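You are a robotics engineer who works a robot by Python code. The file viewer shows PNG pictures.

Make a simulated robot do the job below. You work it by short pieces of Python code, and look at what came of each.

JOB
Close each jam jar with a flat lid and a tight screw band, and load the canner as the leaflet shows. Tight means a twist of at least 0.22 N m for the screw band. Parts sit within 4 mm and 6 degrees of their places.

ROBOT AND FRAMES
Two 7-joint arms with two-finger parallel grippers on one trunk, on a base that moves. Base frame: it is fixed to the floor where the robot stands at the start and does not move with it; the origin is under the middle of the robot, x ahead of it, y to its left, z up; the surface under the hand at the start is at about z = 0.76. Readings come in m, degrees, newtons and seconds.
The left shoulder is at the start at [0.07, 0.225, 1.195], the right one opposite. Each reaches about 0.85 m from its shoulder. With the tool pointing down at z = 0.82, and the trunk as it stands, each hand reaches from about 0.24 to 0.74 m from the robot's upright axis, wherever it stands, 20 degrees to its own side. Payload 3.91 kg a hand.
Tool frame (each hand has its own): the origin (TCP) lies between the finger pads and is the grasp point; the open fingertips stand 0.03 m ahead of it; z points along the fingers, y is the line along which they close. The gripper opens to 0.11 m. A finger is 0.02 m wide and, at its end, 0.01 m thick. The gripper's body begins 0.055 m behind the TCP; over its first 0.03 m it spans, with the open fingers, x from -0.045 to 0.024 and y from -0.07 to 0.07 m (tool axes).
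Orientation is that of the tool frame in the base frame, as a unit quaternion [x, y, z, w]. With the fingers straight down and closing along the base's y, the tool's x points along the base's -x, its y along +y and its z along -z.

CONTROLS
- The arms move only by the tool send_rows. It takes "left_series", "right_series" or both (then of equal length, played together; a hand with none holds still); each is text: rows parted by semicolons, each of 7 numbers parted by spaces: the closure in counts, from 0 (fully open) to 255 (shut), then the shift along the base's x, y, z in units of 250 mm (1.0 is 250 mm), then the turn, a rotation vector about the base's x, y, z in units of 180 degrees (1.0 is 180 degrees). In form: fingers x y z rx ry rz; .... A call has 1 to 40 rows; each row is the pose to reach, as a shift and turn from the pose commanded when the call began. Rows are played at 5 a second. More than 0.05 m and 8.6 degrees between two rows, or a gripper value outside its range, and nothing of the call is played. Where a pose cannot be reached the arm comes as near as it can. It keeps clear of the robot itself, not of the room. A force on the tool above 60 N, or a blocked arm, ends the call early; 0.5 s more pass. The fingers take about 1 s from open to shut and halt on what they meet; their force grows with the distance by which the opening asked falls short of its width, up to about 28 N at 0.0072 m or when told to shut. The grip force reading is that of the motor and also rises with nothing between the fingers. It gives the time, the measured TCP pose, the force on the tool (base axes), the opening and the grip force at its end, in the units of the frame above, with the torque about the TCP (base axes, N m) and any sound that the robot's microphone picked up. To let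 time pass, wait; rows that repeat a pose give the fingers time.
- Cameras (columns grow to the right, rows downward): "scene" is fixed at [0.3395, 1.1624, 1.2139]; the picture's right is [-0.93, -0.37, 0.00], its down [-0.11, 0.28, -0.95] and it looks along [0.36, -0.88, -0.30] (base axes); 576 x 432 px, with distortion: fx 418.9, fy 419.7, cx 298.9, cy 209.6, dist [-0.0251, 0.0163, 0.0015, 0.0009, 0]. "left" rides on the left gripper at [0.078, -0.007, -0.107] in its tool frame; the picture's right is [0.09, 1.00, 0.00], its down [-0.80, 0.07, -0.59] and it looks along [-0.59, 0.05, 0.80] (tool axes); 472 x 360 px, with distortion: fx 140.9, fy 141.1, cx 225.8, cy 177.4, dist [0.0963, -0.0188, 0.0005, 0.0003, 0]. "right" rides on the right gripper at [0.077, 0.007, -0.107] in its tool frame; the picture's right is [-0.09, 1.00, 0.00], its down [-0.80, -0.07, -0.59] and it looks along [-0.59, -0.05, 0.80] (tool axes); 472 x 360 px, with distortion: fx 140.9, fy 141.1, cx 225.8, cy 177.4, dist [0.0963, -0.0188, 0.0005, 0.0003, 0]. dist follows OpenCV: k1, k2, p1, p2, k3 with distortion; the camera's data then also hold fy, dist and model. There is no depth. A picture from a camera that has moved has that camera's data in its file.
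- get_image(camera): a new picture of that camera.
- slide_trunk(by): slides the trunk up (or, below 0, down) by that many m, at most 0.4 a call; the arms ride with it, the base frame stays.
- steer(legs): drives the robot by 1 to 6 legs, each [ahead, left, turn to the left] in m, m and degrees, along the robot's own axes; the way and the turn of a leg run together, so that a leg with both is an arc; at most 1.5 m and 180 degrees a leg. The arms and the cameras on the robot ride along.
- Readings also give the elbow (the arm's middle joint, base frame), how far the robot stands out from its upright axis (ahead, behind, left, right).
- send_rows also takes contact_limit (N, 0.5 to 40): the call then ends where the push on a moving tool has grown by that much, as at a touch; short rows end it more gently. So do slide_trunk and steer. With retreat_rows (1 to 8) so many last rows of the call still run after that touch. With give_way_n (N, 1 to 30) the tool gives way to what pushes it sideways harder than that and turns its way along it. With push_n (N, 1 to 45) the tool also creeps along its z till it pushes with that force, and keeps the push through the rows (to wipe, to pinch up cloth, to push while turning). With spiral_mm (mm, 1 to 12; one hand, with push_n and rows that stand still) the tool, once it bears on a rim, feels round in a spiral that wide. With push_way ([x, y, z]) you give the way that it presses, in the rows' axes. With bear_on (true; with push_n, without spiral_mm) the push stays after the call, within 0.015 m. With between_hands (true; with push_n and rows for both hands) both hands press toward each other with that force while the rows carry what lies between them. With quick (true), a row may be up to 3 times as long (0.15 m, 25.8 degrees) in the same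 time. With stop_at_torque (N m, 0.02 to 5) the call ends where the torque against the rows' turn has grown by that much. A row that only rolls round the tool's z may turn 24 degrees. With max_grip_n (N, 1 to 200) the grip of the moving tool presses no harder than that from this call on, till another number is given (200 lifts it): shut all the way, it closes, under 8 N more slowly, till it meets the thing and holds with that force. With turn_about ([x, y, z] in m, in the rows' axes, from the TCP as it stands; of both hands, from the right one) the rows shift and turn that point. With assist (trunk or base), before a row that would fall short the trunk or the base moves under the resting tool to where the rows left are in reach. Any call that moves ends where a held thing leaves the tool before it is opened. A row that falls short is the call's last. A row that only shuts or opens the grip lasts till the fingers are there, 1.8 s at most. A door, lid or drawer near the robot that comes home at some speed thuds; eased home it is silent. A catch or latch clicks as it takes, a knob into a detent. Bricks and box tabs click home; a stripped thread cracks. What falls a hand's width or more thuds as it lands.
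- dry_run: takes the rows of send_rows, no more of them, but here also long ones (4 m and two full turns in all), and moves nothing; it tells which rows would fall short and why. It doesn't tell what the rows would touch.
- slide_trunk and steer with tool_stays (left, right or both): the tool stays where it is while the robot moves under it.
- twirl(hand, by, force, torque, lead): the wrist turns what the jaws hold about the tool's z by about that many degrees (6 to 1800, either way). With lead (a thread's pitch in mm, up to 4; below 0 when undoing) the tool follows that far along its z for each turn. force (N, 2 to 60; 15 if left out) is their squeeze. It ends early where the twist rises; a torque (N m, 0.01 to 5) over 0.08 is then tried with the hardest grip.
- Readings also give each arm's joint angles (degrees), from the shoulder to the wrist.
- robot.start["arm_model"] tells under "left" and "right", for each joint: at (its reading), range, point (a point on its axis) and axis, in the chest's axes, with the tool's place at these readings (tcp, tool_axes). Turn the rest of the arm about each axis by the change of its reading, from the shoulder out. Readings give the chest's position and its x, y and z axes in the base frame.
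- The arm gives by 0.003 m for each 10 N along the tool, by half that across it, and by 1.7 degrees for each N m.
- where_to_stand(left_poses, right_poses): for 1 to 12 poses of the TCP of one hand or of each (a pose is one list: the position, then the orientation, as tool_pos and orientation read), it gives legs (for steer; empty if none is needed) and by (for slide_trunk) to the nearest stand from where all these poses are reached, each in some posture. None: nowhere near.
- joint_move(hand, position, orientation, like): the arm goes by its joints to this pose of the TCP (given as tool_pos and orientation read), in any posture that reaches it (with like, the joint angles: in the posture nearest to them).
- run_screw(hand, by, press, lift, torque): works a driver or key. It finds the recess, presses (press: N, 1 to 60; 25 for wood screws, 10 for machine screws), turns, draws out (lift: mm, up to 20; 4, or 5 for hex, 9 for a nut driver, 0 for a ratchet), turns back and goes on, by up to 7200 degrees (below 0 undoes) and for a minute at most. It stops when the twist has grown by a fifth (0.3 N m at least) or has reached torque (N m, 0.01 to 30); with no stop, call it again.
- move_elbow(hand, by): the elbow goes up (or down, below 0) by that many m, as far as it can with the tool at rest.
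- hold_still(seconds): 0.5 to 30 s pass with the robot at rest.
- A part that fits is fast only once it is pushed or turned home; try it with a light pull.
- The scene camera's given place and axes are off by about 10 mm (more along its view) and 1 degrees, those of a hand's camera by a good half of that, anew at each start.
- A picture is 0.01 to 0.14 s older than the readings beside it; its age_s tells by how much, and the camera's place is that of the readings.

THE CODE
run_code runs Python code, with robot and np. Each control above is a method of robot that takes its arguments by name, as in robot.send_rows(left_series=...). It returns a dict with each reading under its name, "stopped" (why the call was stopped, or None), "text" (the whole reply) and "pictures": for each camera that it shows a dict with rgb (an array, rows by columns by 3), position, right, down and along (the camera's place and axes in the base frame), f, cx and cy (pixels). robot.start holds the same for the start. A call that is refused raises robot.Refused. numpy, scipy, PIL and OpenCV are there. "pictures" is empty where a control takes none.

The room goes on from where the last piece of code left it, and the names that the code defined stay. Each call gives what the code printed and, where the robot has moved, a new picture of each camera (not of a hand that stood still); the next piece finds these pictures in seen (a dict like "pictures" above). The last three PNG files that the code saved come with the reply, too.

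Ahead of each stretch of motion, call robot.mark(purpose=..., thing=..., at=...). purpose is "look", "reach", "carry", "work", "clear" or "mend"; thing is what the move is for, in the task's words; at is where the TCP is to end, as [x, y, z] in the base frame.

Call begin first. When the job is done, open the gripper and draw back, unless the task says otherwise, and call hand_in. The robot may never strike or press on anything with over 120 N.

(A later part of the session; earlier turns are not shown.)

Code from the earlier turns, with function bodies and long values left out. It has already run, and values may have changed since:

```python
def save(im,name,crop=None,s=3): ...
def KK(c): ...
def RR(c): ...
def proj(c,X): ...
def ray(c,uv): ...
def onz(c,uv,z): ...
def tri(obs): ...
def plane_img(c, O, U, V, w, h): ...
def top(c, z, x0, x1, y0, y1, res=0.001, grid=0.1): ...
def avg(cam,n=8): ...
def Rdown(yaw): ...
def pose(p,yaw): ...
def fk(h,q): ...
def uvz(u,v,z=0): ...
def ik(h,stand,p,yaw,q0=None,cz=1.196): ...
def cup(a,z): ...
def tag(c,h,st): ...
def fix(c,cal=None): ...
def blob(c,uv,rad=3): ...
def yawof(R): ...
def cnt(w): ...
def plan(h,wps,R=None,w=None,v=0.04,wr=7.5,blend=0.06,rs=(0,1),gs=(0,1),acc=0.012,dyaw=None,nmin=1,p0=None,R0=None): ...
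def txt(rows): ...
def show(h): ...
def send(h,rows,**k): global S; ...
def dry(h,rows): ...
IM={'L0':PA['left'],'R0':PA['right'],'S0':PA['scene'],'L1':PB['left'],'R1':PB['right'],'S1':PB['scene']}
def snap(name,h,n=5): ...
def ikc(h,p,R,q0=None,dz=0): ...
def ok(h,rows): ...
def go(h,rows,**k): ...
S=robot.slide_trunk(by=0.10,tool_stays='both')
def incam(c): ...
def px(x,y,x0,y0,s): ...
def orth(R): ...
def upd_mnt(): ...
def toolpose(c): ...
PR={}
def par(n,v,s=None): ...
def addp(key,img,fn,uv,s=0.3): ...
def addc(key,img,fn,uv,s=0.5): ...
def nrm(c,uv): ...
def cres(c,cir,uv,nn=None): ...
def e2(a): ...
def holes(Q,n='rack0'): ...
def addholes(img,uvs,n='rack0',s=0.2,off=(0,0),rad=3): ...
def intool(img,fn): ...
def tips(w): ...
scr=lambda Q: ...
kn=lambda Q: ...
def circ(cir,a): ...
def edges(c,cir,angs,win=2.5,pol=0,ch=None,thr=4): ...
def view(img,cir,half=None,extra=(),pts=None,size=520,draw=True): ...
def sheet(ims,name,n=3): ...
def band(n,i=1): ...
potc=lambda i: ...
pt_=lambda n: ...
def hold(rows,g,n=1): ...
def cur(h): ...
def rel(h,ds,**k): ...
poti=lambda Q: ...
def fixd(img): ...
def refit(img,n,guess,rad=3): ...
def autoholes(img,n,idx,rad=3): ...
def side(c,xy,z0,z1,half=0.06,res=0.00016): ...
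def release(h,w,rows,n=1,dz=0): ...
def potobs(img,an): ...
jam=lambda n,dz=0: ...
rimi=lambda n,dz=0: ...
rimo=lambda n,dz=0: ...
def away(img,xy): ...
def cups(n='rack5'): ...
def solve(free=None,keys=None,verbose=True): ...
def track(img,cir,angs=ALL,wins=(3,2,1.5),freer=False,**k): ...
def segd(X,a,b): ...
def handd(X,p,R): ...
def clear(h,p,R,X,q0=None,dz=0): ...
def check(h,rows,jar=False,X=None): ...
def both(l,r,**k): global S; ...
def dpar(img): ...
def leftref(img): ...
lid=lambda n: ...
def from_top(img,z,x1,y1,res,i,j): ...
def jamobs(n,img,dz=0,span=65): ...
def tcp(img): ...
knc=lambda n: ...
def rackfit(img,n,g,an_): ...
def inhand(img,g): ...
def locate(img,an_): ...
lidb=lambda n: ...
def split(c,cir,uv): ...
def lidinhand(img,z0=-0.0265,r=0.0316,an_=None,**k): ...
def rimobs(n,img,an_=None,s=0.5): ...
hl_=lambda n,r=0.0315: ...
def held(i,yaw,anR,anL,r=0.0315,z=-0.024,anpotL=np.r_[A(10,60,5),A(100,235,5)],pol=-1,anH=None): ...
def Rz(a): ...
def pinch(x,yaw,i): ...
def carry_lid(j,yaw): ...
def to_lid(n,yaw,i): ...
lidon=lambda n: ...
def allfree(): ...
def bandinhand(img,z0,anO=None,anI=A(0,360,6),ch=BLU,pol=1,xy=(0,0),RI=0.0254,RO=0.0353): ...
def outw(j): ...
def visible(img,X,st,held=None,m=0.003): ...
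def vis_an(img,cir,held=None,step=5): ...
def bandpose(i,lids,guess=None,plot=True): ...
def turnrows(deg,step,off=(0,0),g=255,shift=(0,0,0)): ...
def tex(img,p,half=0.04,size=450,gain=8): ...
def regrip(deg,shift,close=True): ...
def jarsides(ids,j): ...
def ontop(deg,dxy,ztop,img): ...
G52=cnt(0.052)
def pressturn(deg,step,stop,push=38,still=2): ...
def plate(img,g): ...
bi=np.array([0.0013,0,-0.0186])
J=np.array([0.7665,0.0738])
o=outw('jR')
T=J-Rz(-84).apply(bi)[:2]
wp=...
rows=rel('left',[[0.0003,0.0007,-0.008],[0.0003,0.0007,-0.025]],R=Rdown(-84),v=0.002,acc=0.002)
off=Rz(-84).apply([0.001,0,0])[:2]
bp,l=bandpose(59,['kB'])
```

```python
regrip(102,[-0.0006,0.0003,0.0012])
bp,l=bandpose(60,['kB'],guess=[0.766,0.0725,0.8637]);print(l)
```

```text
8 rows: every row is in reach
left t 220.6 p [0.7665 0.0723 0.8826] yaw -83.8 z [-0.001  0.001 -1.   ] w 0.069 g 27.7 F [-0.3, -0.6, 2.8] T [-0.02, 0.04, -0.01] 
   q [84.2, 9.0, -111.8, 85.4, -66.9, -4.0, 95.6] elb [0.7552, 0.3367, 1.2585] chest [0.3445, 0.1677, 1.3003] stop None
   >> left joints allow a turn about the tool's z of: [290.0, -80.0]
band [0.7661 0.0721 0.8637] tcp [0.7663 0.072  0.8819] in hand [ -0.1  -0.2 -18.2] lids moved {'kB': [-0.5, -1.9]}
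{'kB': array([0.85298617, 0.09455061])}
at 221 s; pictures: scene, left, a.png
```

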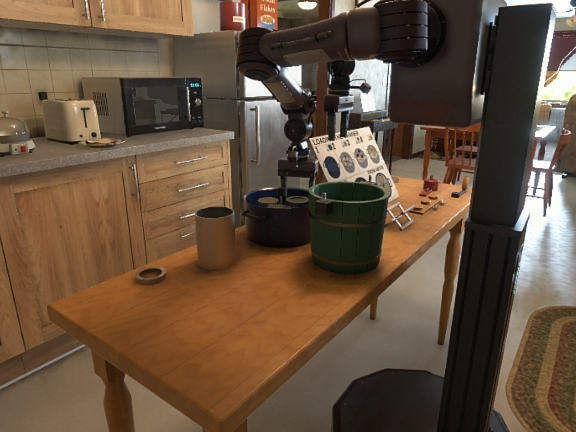

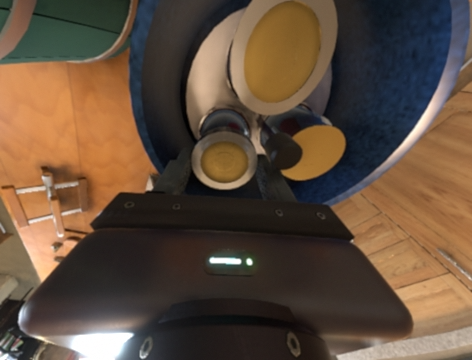

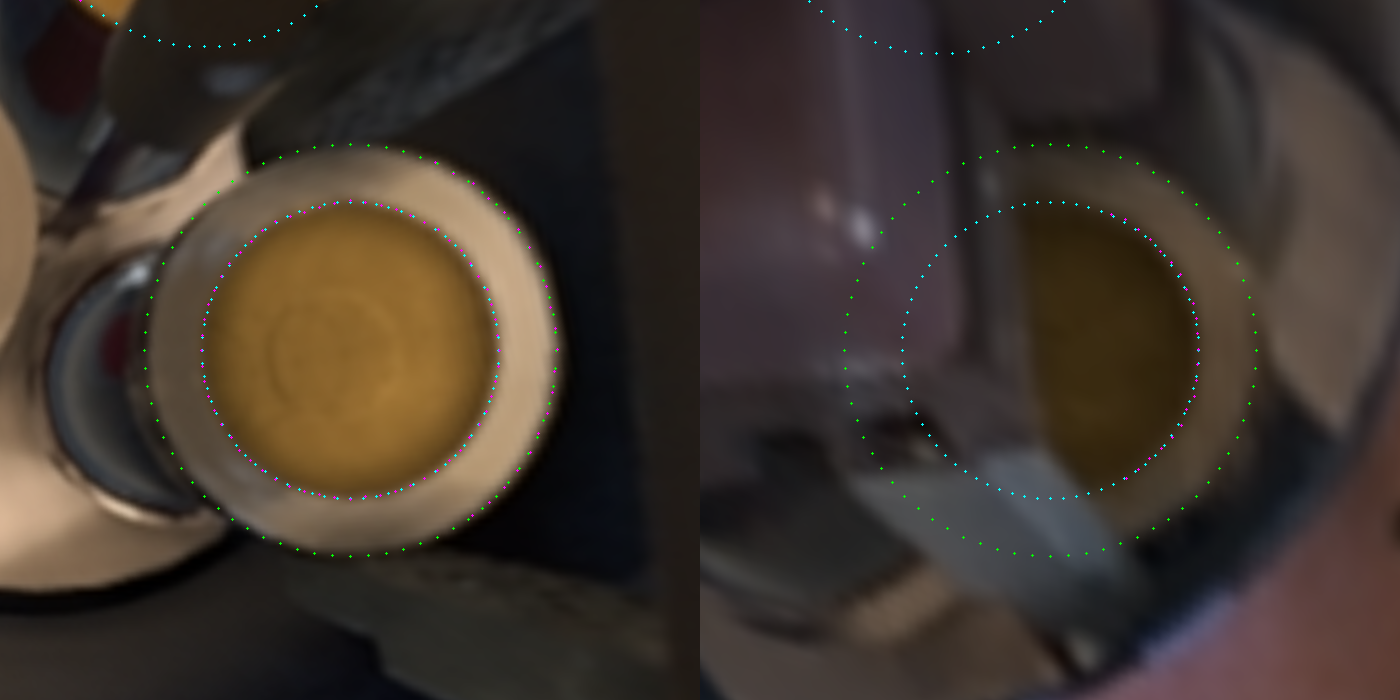

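```python
bi=np.array([0,0,-0.018])
go('left',turnrows(-102,8.5,(0,0),shift=(0,0.0008,0)),push_n=6,stop_at_torque=0.2)
bp,l=bandpose(61,['kB'],plot=False)
assert S['stopped'] is None
d=np.clip((bp-tcp('L61'))[:2]*0.7,-0.0015,0.0015)
regrip(102,[*d,0.0006])
bp,l=bandpose(62,['kB'],guess=bp)
```

```text
12 rows: every row is in reach
left t 223.5 p [0.7671 0.0734 0.8813] yaw 174.6 z [ 0.001  0.001 -1.   ] w 0.069 g 27.8 F [0.2, -1.0, 5.6] T [-0.03, 0.03, 0.04] 
   q [95.3, 2.9, -127.3, 88.4, -53.1, 6.1, 3.0] elb [0.7511, 0.3079, 1.3156] chest [0.3444, 0.1676, 1.3003] stop None
   >> left joints allow a turn about the tool's z of: [190.0, -190.0]
band [0.7666 0.0732 0.8629] tcp [0.7669 0.0731 0.8816] in hand [  0.3  -0.1 -18.7] lids moved {'kB': [-0.2, -0.8]}
8 rows: every row is in reach
left t 226.4 p [0.7674 0.0735 0.8817] yaw -83.5 z [-0.002  0.004 -1.   ] w 0.0682 g 28.3 F [0.0, 1.5, 2.3] T [-0.01, -0.06, 0.02] 
   q [81.8, 9.9, -108.5, 84.7, -69.5, -6.3, 94.2] elb [0.7525, 0.3419, 1.253] chest [0.3439, 0.1675, 1.2987] stop None
   >> left joints allow a turn about the tool's z of: [290.0, -80.0]
band [0.7666 0.0737 0.8626] tcp [0.767  0.073  0.8813] in hand [ -0.8  -0.3 -18.7] lids moved {'kB': [-0.6, -1.7]}
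at 226 s; pictures: scene, a.png
```

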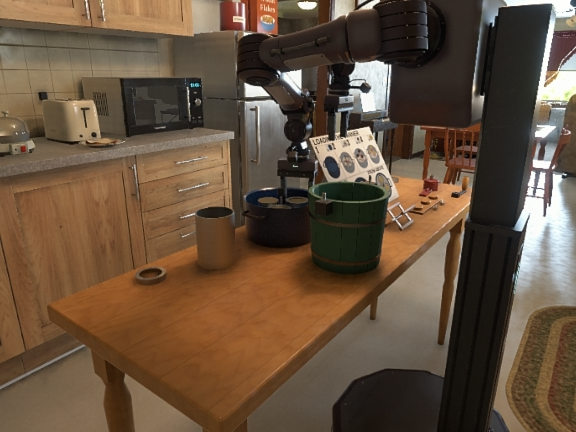

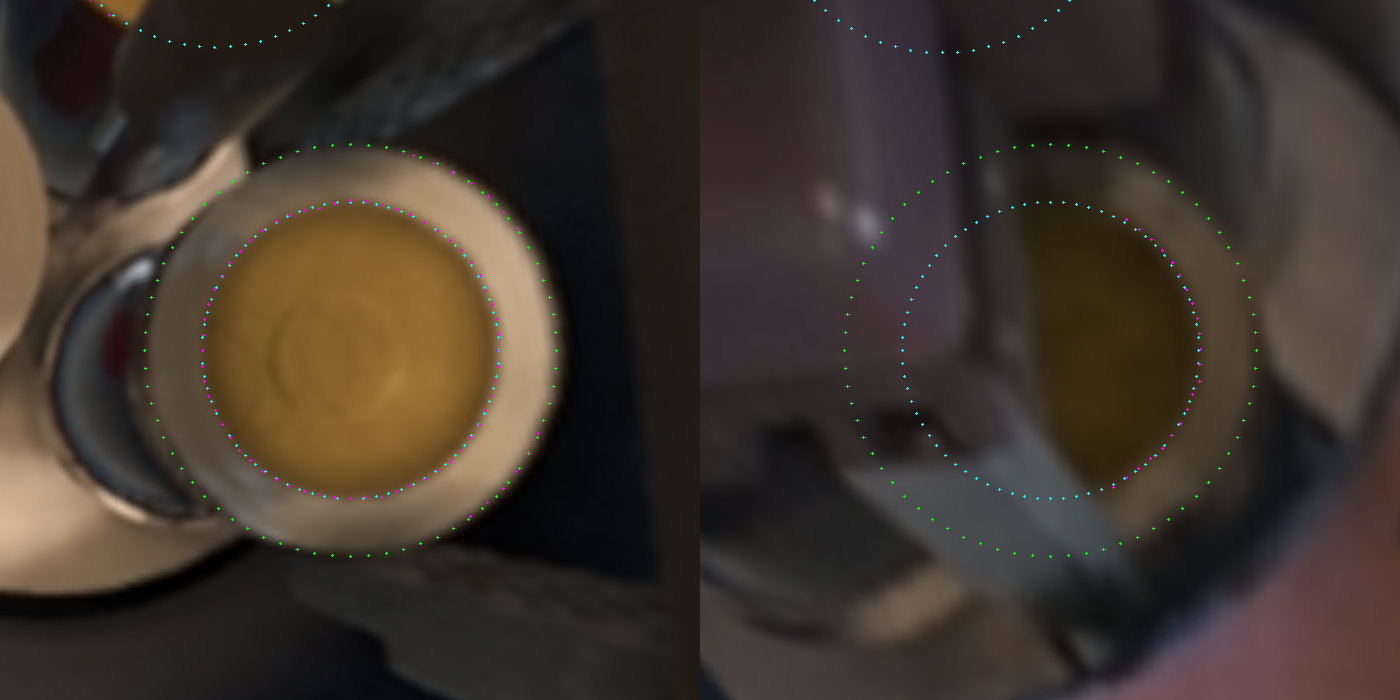

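```python
off=(bp-tcp('L62'))[:2]
go('left',turnrows(-102,8.5,off,shift=(-0.0004,-0.0003,0)),push_n=6,stop_at_torque=0.2)
bp,l=bandpose(63,['kB'],plot=False)
assert S['stopped'] is None
d=np.clip((bp-tcp('L63'))[:2]*0.7,-0.0015,0.0015)
regrip(102,[*d,0.0003])
bp,l=bandpose(64,['kB'],guess=bp)
```

```text
12 rows: every row is in reach
left t 229.3 p [0.7654 0.0737 0.8814] yaw 174.4 z [ 0.001  0.004 -1.   ] w 0.0682 g 27.8 F [0.3, 1.2, 6.8] T [0.04, 0.01, 0.01] 
   q [92.8, 4.5, -123.7, 87.8, -56.7, 3.8, 0.7] elb [0.7518, 0.3146, 1.3013] chest [0.3432, 0.1666, 1.2983] stop None
   >> left joints allow a turn about the tool's z of: [190.0, -190.0]
band [0.7658 0.0732 0.8622] tcp [0.7652 0.073  0.881 ] in hand [ -0.5  -0.2 -18.8] lids moved {'kB': [-0.6, -0.9]}
8 rows: every row is in reach
left t 232.1 p [0.7659 0.0742 0.881 ] yaw -83.4 z [ 0.     0.001 -1.   ] w 0.0686 g 28.3 F [0.2, 1.3, 0.0] T [0.04, 0.01, -0.01] 
   q [79.6, 10.9, -105.7, 85.0, -71.4, -9.0, 93.3] elb [0.7513, 0.347, 1.2416] chest [0.3456, 0.166, 1.3007] stop None
   >> left joints allow a turn about the tool's z of: [290.0, -80.0]
band [0.7651 0.0735 0.8619] tcp [0.7653 0.0741 0.8812] in hand [  0.5  -0.2 -19.3] lids moved {'kB': [-0.6, -1.6]}
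at 232 s; pictures: scene, a.png
```

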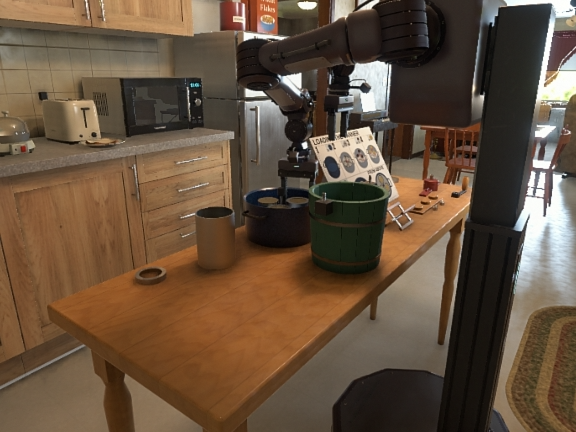

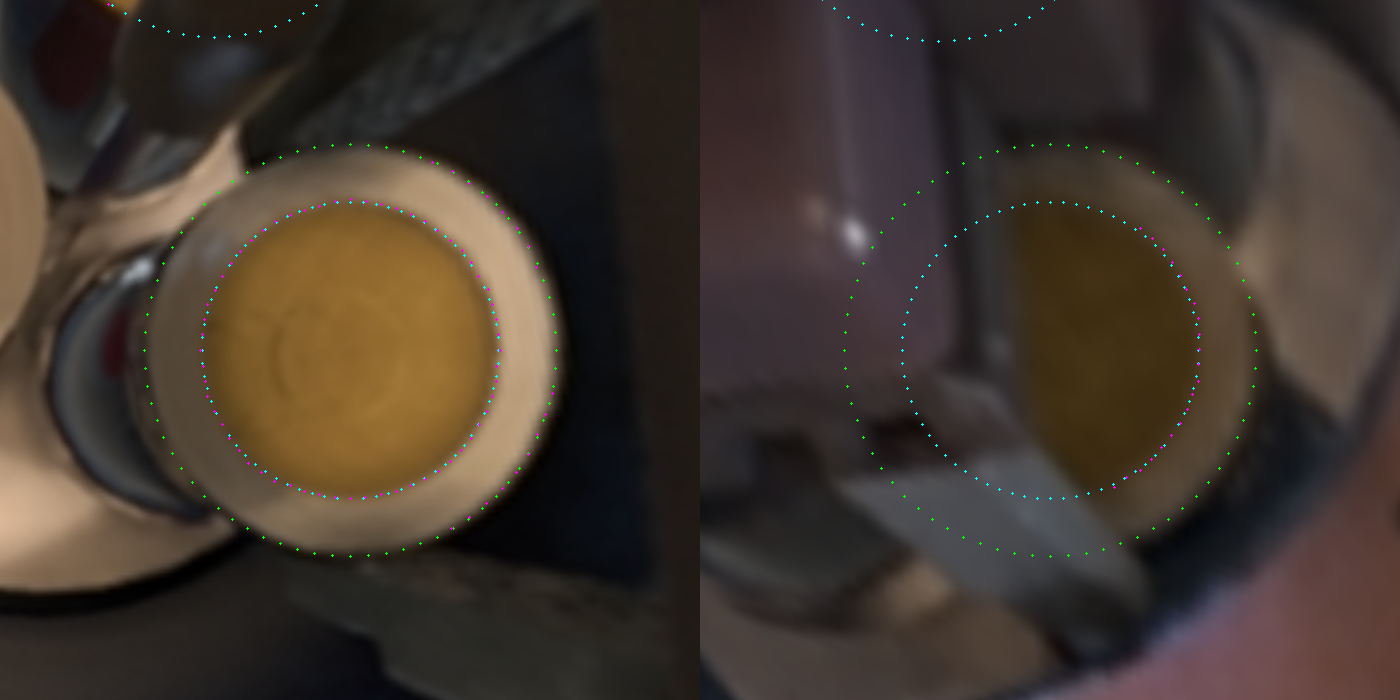

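```python
off=(bp-tcp('L64'))[:2]
go('left',turnrows(-102,8.5,off,shift=(0.0003,-0.0005,0)),push_n=6,stop_at_torque=0.2)
bi=np.array([0.0005,0,-0.019])
bp,l=bandpose(65,['kB'])
```

```text
12 rows: every row is in reach
left t 234.9 p [0.7672 0.0726 0.8808] yaw 174.4 z [-0.002 -0.003 -1.   ] w 0.0686 g 27.9 F [0.6, 0.7, 5.3] T [0.0, -0.02, 0.05] 
   q [90.4, 5.9, -120.7, 86.9, -59.2, 1.9, -1.5] elb [0.753, 0.3215, 1.2935] chest [0.3452, 0.1675, 1.2996] stop None
   >> left joints allow a turn about the tool's z of: [190.0, -190.0]
band [0.7658 0.0722 0.8612] tcp [0.7666 0.0721 0.8806] in hand [  0.8  -0.1 -19.4] lids moved {'kB': [-0.5, -0.9]}
at 235 s; pictures: scene, left, a.png
```

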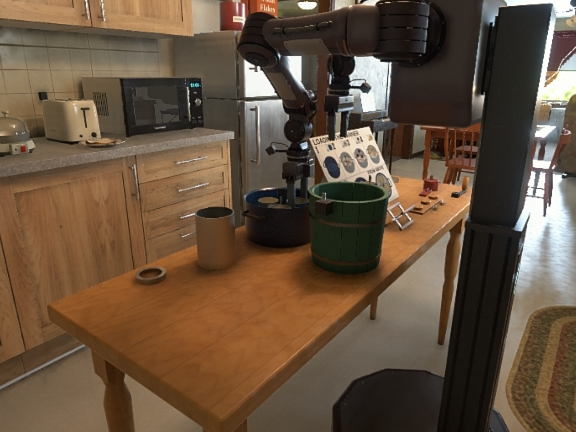

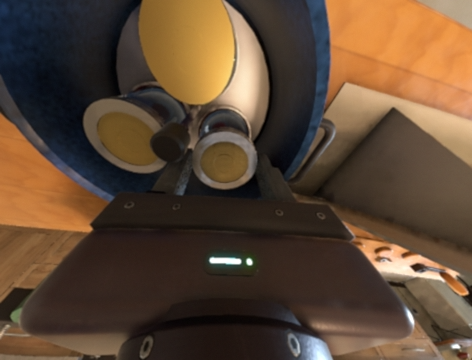

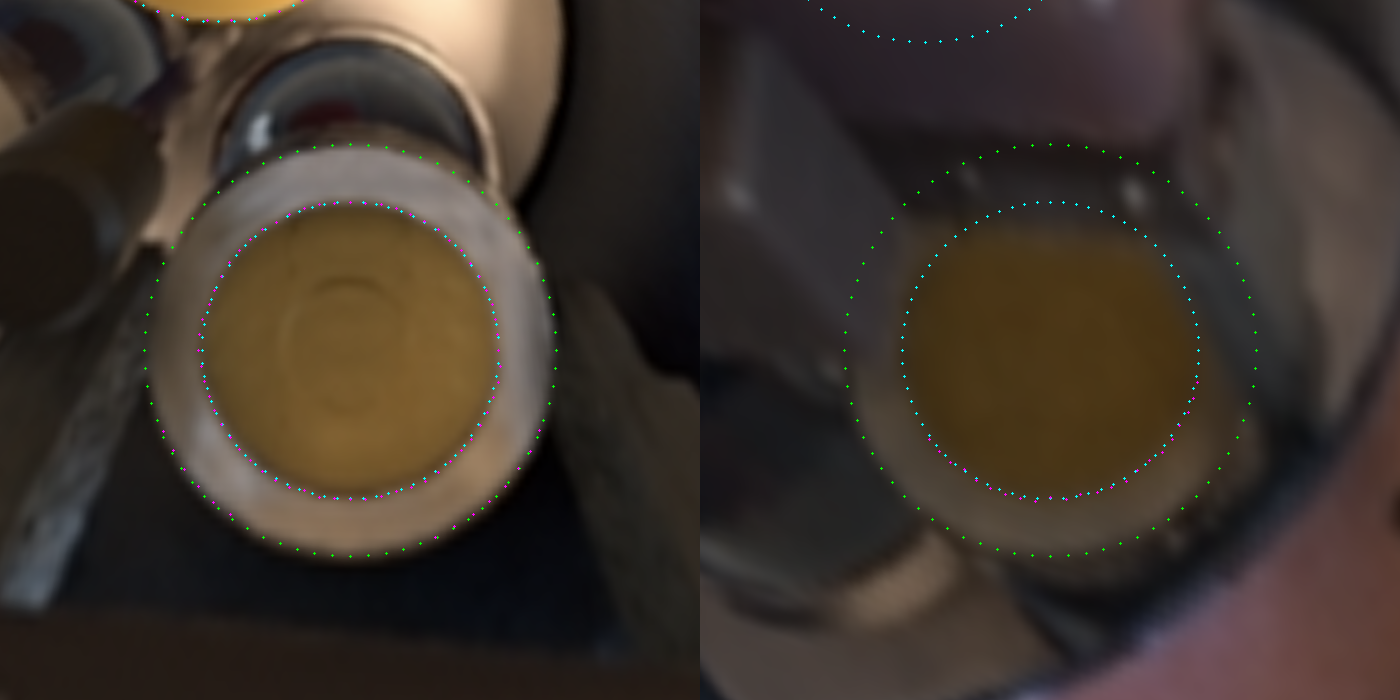

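```python
d=np.clip((bp-tcp('L65'))[:2]*0.8,-0.0015,0.0015)
regrip(102,[*d,-0.0003])
bp,l=bandpose(66,['kB'],guess=bp,plot=False)
off=(bp-tcp('L66'))[:2]
go('left',turnrows(-102,8.5,off,shift=(0.0,0.0005,0)),push_n=8,stop_at_torque=0.2)
bp,l=bandpose(67,['kB'])
```

```text
8 rows: every row is in reach
left t 237.8 p [0.765  0.0722 0.8793] yaw -83.5 z [ 0.  0. -1.] w 0.0683 g 27.6 F [0.1, 0.5, 0.0] T [-0.01, -0.02, -0.01] 
   q [77.6, 10.9, -103.5, 83.9, -72.8, -10.7, 92.0] elb [0.75, 0.3483, 1.2297] chest [0.3443, 0.1677, 1.2996] stop None
   >> left joints allow a turn about the tool's z of: [290.0, -80.0]
band [0.7648 0.0723 0.8607] tcp [0.7651 0.072  0.8786] in hand [ -0.4  -0.2 -17.8] lids moved {'kB': [-0.8, -2.0]}
12 rows: every row is in reach
left t 240.6 p [0.7651 0.0722 0.8786] yaw 174.4 z [ 0.004 -0.    -1.   ] w 0.0686 g 28.0 F [1.0, -0.3, 9.5] T [-0.01, -0.03, 0.09] 
   q [88.4, 6.7, -118.5, 86.5, -61.1, -0.3, -2.6] elb [0.7583, 0.325, 1.2824] chest [0.3437, 0.1679, 1.3001] stop None
   >> left joints allow a turn about the tool's z of: [190.0, -190.0]
band [0.7657 0.072  0.8605] tcp [0.7654 0.0719 0.8784] in hand [ -0.4  -0.1 -17.9] lids moved {'kB': [-0.6, -0.9]}
at 241 s; pictures: scene, a.png
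```

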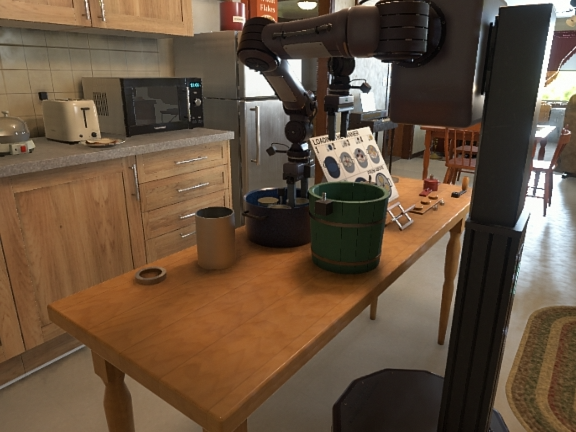

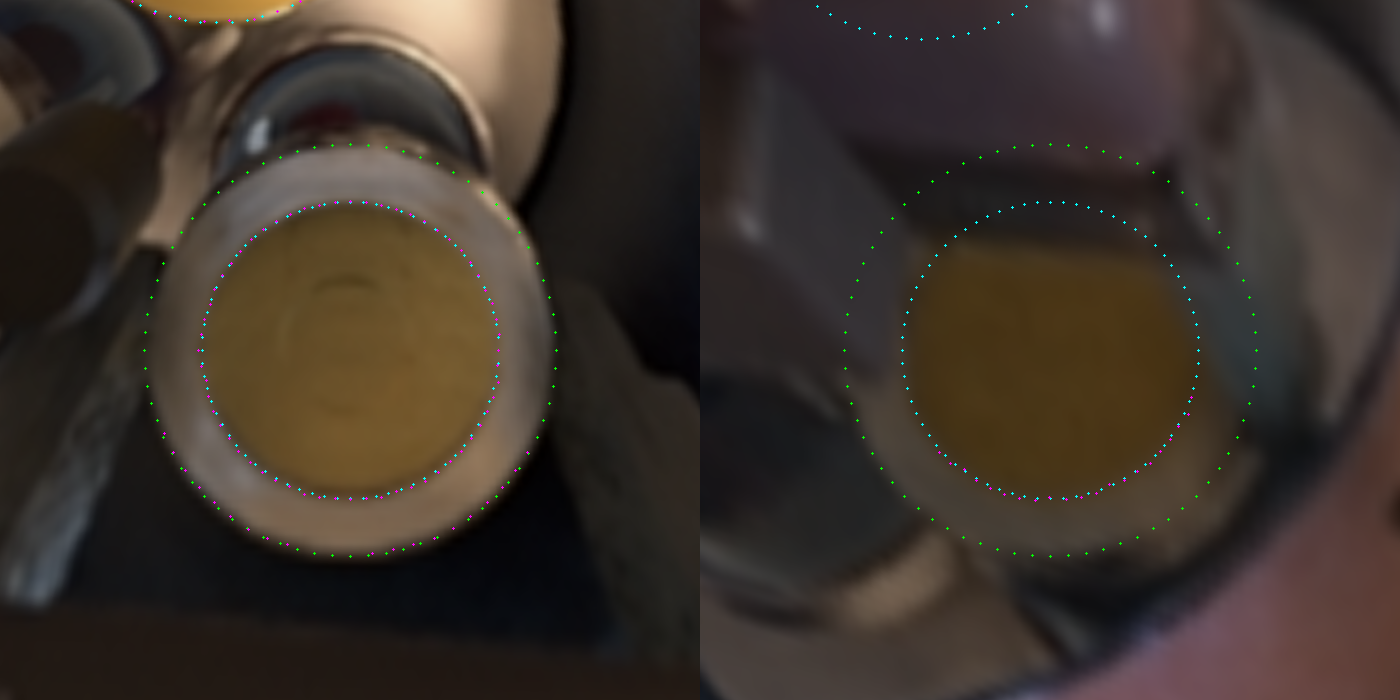

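```python
d=np.clip((bp-tcp('L67'))[:2]*0.8,-0.0015,0.0015)
ontop(85,d,0.8605,'L67')
bp,l=bandpose(68,['kB'],guess=bp)
print(bp-tcp('L68'))
```

```text
13 rows: every row is in reach
left t 243.9 p [0.7658 0.0738 0.8964] yaw -100.6 z [-0.001 -0.002 -1.   ] w 0.0526 g 0.0 F [-0.4, 0.3, -0.1] T [-0.01, 0.0, -0.02] 
   q [80.3, 11.5, -103.8, 86.3, -73.5, -8.7, 76.8] elb [0.7508, 0.3506, 1.2471] chest [0.3447, 0.1669, 1.2992] stop None
   >> left joints allow a turn about the tool's z of: [270.0, -100.0]
band [0.765  0.0722 0.8594] tcp [0.7655 0.0742 0.8965] in hand [  2.1  -0.2 -37. ] lids moved {'kB': [-0.2, -1.2]}
[-0.00055752 -0.00198173 -0.03702682]
at 244 s; pictures: scene, left, a.png
```

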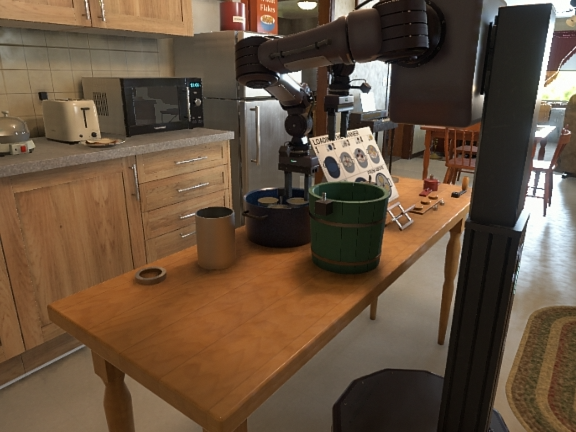

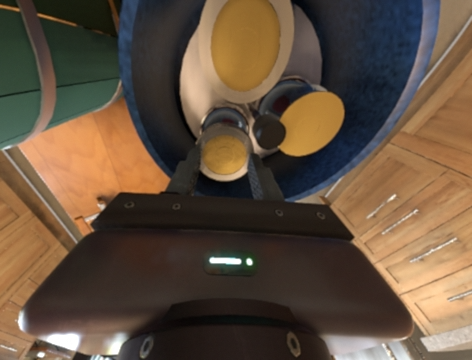

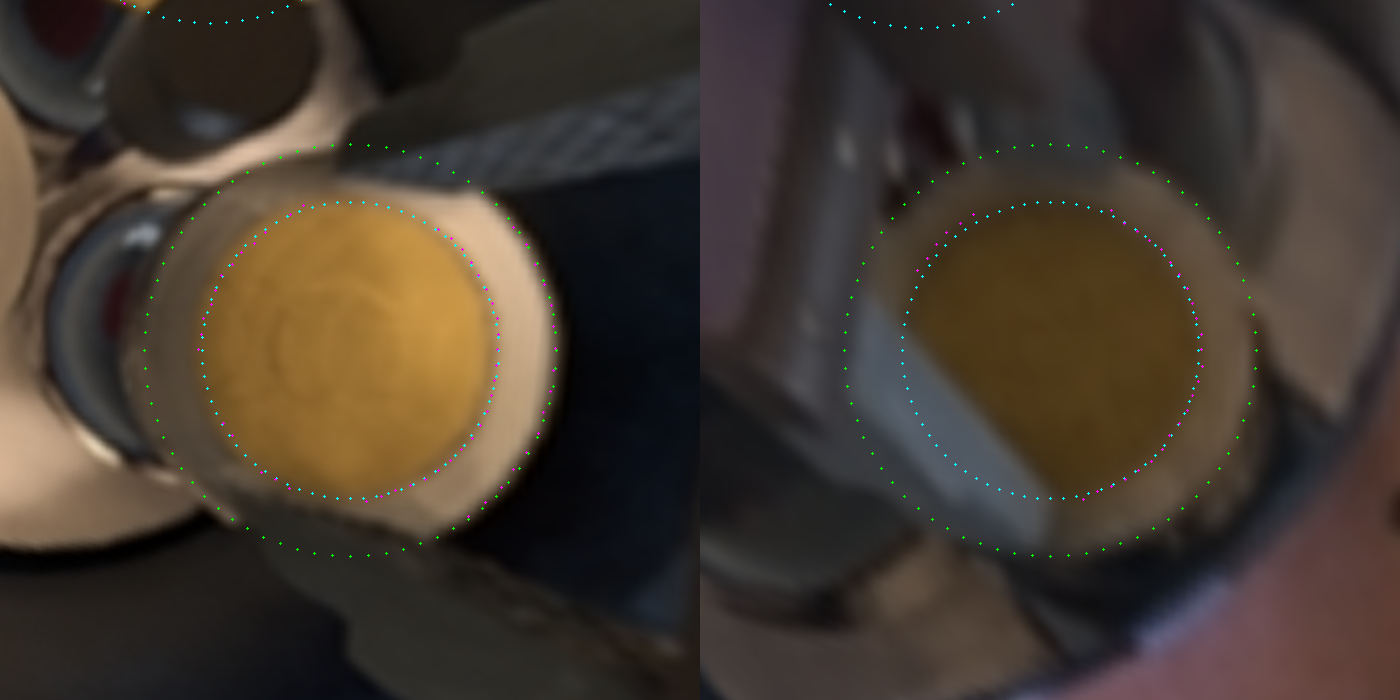

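```python
rows=rel('left',[[-0.0004,-0.0015,-0.003],[-0.0004,-0.0015,-0.010]],R=Rdown(-100.5),v=0.002,acc=0.002)
go('left',rows,contact_limit=8)
bp,l=bandpose(69,['kB'],guess=bp,plot=False)
pressturn(-3,1.5,0.6,push=39,still=4)
bp,l=bandpose(70,['kB'],guess=bp)
```

```text
6 rows: every row is in reach
left t 245.3 p [0.7648 0.0711 0.8893] yaw -100.7 z [-0.001 -0.003 -1.   ] w 0.0529 g 0.3 F [-1.5, 1.7, 7.7] T [0.08, 0.07, 0.03] 
   q [79.5, 10.9, -104.2, 85.0, -72.7, -8.9, 76.0] elb [0.7485, 0.3446, 1.2399] chest [0.3426, 0.167, 1.301] stop None
   >> left joints allow a turn about the tool's z of: [270.0, -100.0]
band [0.7648 0.0722 0.8592] tcp [0.7651 0.072  0.8895] in hand [ -0.1  -0.3 -30.3] lids moved {'kB': [-0.5, -1.3]}
left t 247.0 p [0.7659 0.0693 0.8896] yaw -103.4 z [-0.001 -0.002 -1.   ] w 0.0529 g 0.1 F [-2.0, 3.7, 37.2] T [0.18, 0.19, -0.03] 
   q [79.6, 10.3, -104.5, 83.6, -72.5, -8.4, 72.6] elb [0.7497, 0.3433, 1.2445] chest [0.3396, 0.1684, 1.3003] stop None
   >> left joints allow a turn about the tool's z of: [270.0, -100.0]
band [0.7653 0.0716 0.8596] tcp [0.766  0.0702 0.8892] in hand [ -1.2  -1.  -29.6] lids moved {'kB': [-0.4, -1.9]}
at 247 s; pictures: scene, left, a.png
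```

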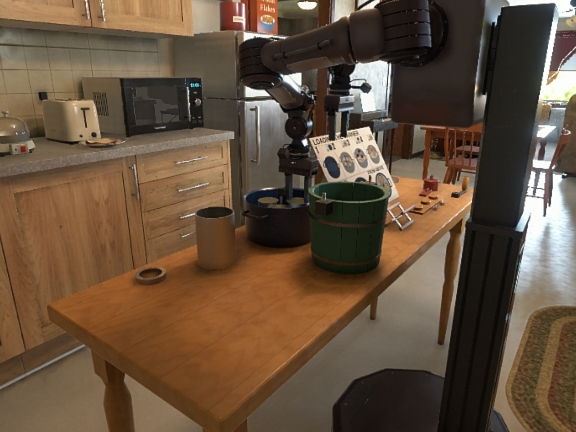

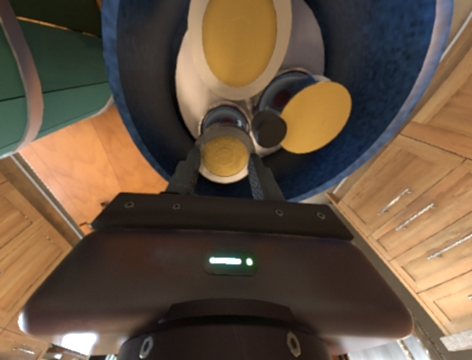

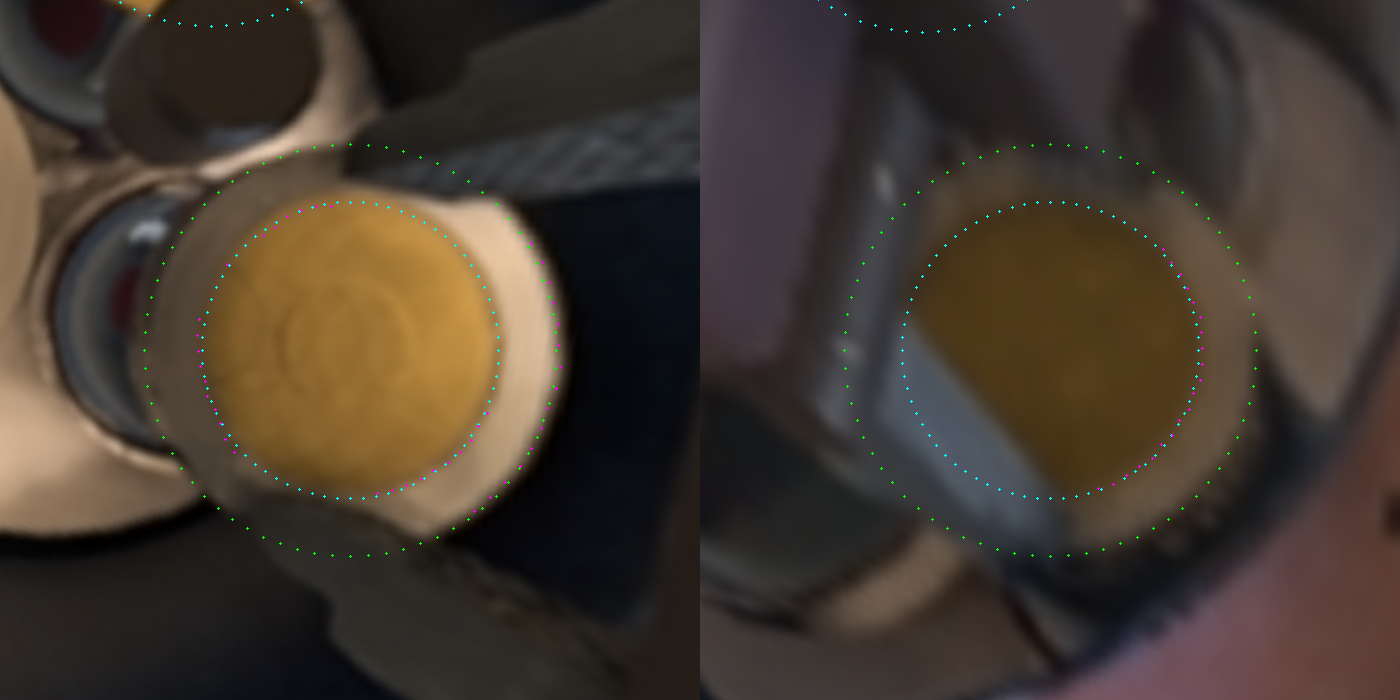

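```python
send('left',turnrows(-12,1.5,g=G52,shift=(-0.0005,0.0012,0)),push_n=39,stop_at_torque=0.6)
bi=np.array([0,0,-0.030])
bp,l=bandpose(71,['kB'])
```

```text
left t 249.8 p [0.766  0.0703 0.89  ] yaw -115.0 z [-0.    -0.004 -1.   ] w 0.0529 g 0.4 F [0.5, 1.2, 38.8] T [0.12, 0.18, 0.3] 
   q [80.8, 10.1, -106.1, 84.1, -71.2, -7.3, 61.8] elb [0.7513, 0.343, 1.2493] chest [0.3401, 0.1679, 1.3003] stop None
   >> left joints allow a turn about the tool's z of: [260.0, -120.0]
band [0.7664 0.0704 0.8587] tcp [0.7665 0.0706 0.8894] in hand [  0.3  -0.  -30.7] lids moved {'kB': [-0.3, -1.6]}
at 250 s; pictures: scene, left, a.png
```

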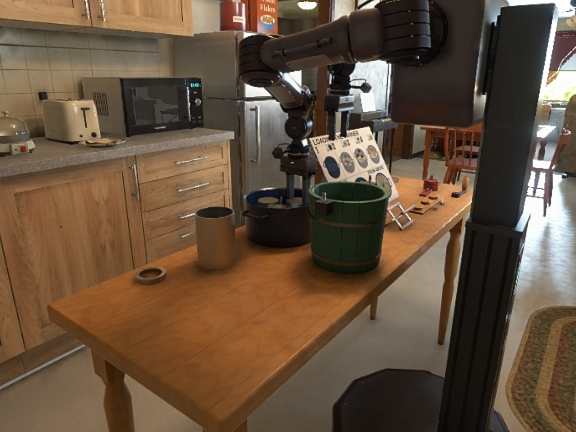

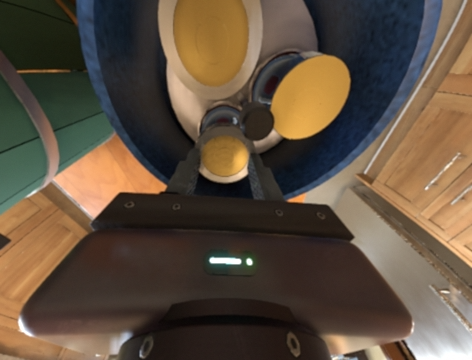

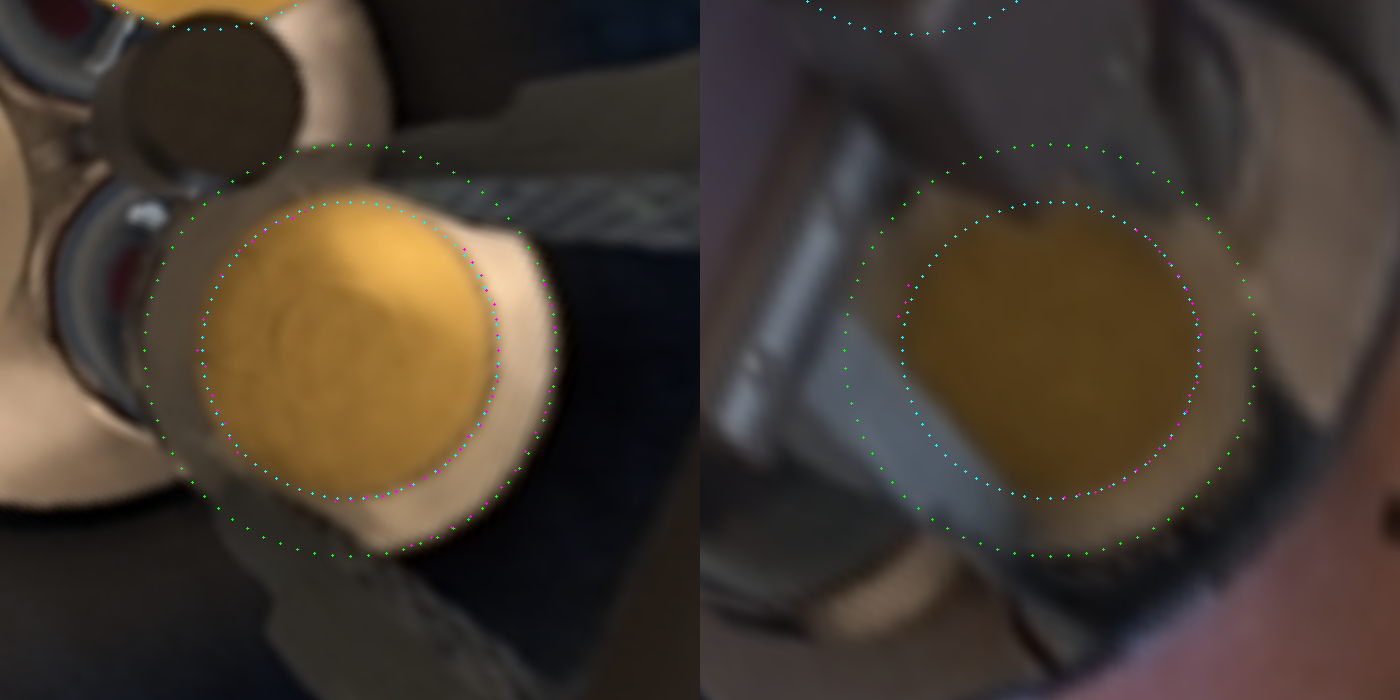

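```python
send('left',turnrows(-7.5,1.5,g=G52,shift=(0.0,0.0018,0)),push_n=40,stop_at_torque=0.6)
bp,l=bandpose(72,['kB'])
plate('L72',PR['rack7'][:2]);
```

```text
left t 251.2 p [0.7656 0.0702 0.8898] yaw -122.6 z [ 0.001 -0.005 -1.   ] w 0.0529 g 0.0 F [0.2, -1.2, 40.1] T [0.23, 0.35, 0.32] 
   q [81.6, 10.1, -107.2, 84.6, -70.3, -6.6, 54.7] elb [0.7488, 0.3422, 1.2508] chest [0.3386, 0.1677, 1.3001] stop None
   >> left joints allow a turn about the tool's z of: [250.0, -120.0]
band [0.7663 0.0704 0.8586] tcp [0.7664 0.0709 0.8893] in hand [  0.5   0.2 -30.7] lids moved {'kB': [-0.2, -1.7]}
L72 plate [0.8037 0.1083 0.766  0.099 ] 17 off the canner centre mm [ 1.6 -2.1]
at 251 s; pictures: scene, left, a.png
```

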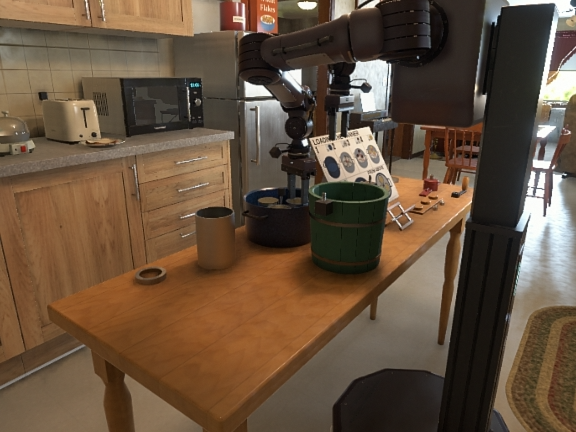

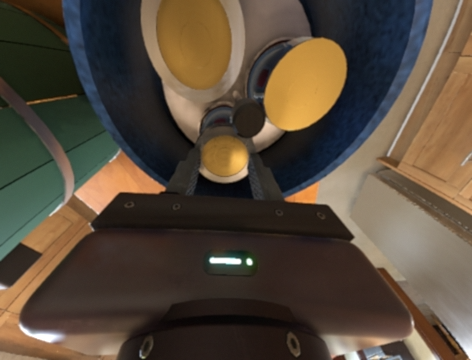

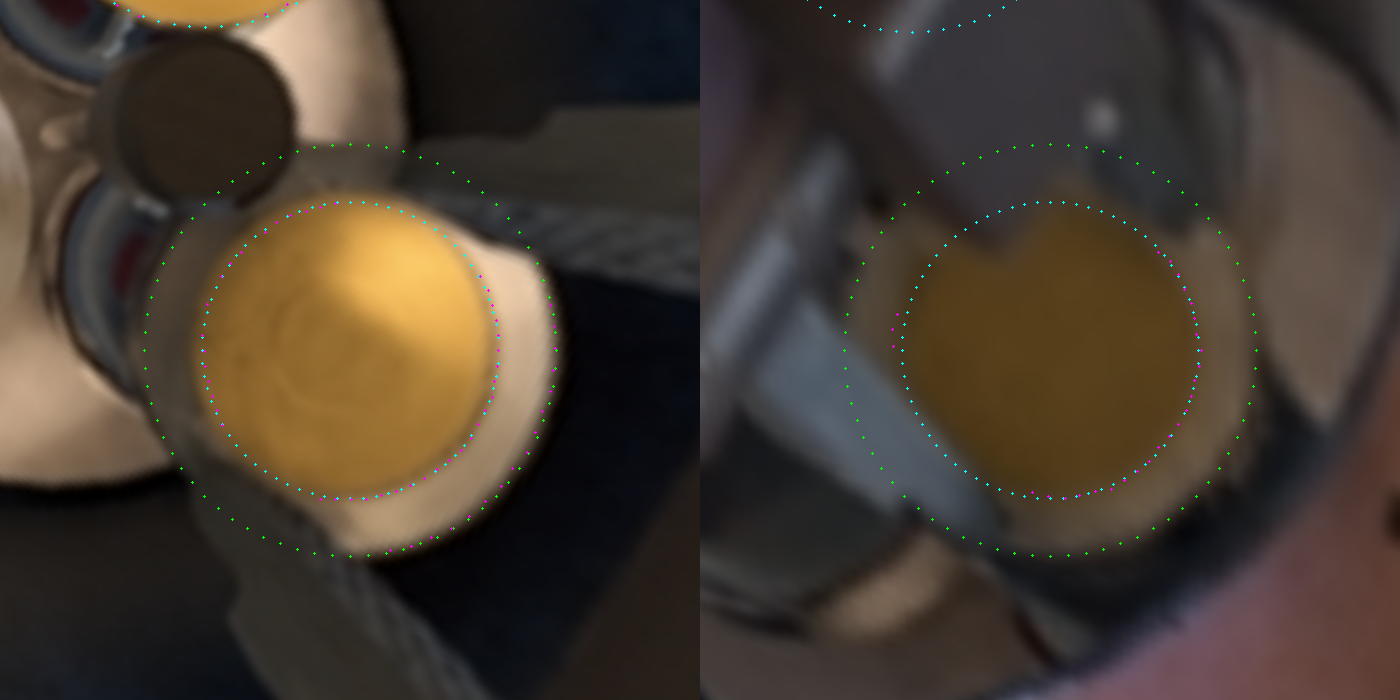

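```python
p,R=cur('left');p0=p-[0,0,0.0148]
tgt=[0.777,0.105,0.968]
rows=plan('left',[p+[0,0,0.068],tgt],R=Rdown(-122),w=0.086,v=0.02,acc=0.006,blend=0.02,rs=(0.3,1),gs=(0.65,1),p0=p0,R0=R)
print((rows[:,:4]*[1,250,250,250]).round(1))
robot.mark(purpose='clear',thing='screw band',at=tgt)
go('left',rows)
bp,l=bandpose(73,['kB'],guess=[0.7663,0.0712,0.860])
plate('L73',PR['rack7'][:2]);plate('R73',PR['rack7'][:2]);
save(IM['L73'],'b.png',crop=(110,20,370,220),s=6)
```

```text
[[134.5   0.    0.    5.2]
 [134.5   0.    0.   15.7]
 [134.5   0.    0.   31.5]
 [134.5   0.    0.   49. ]
 [134.5   0.1   0.2  66.5]
 [117.1   2.3   7.1  82. ]
 [ 86.3   6.7  20.4  88.8]
 [ 65.9   9.8  30.   91.6]
 [ 55.6  11.4  34.8  93. ]]
9 rows: every row is in reach
left t 253.3 p [0.7766 0.11   0.9665] yaw -122.7 z [-0.     0.007 -1.   ] w 0.0853 g 0.0 F [0.9, 0.1, 0.3] T [0.0, 0.0, 0.02] 
   q [97.8, 16.8, -112.3, 98.6, -69.4, 4.2, 61.0] elb [0.7544, 0.3774, 1.3304] chest [0.3446, 0.1677, 1.3] stop None
   >> left joints allow a turn about the tool's z of: [250.0, -110.0]
band [0.7658 0.0742 0.8602] tcp [0.7773 0.11   0.9656] in hand [  36.2    9.7 -105.4] lids moved {'kB': [-0.1, -1.3]}
L73 plate [0.8039 0.1092 0.766  0.099 ] 42 off the canner centre mm [ 1.8 -1.3]
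R73 plate [0.8041 0.1093 0.766  0.099 ] 7 off the canner centre mm [ 1.9 -1.1]
at 253 s; pictures: scene, left, a.png, b.png
```

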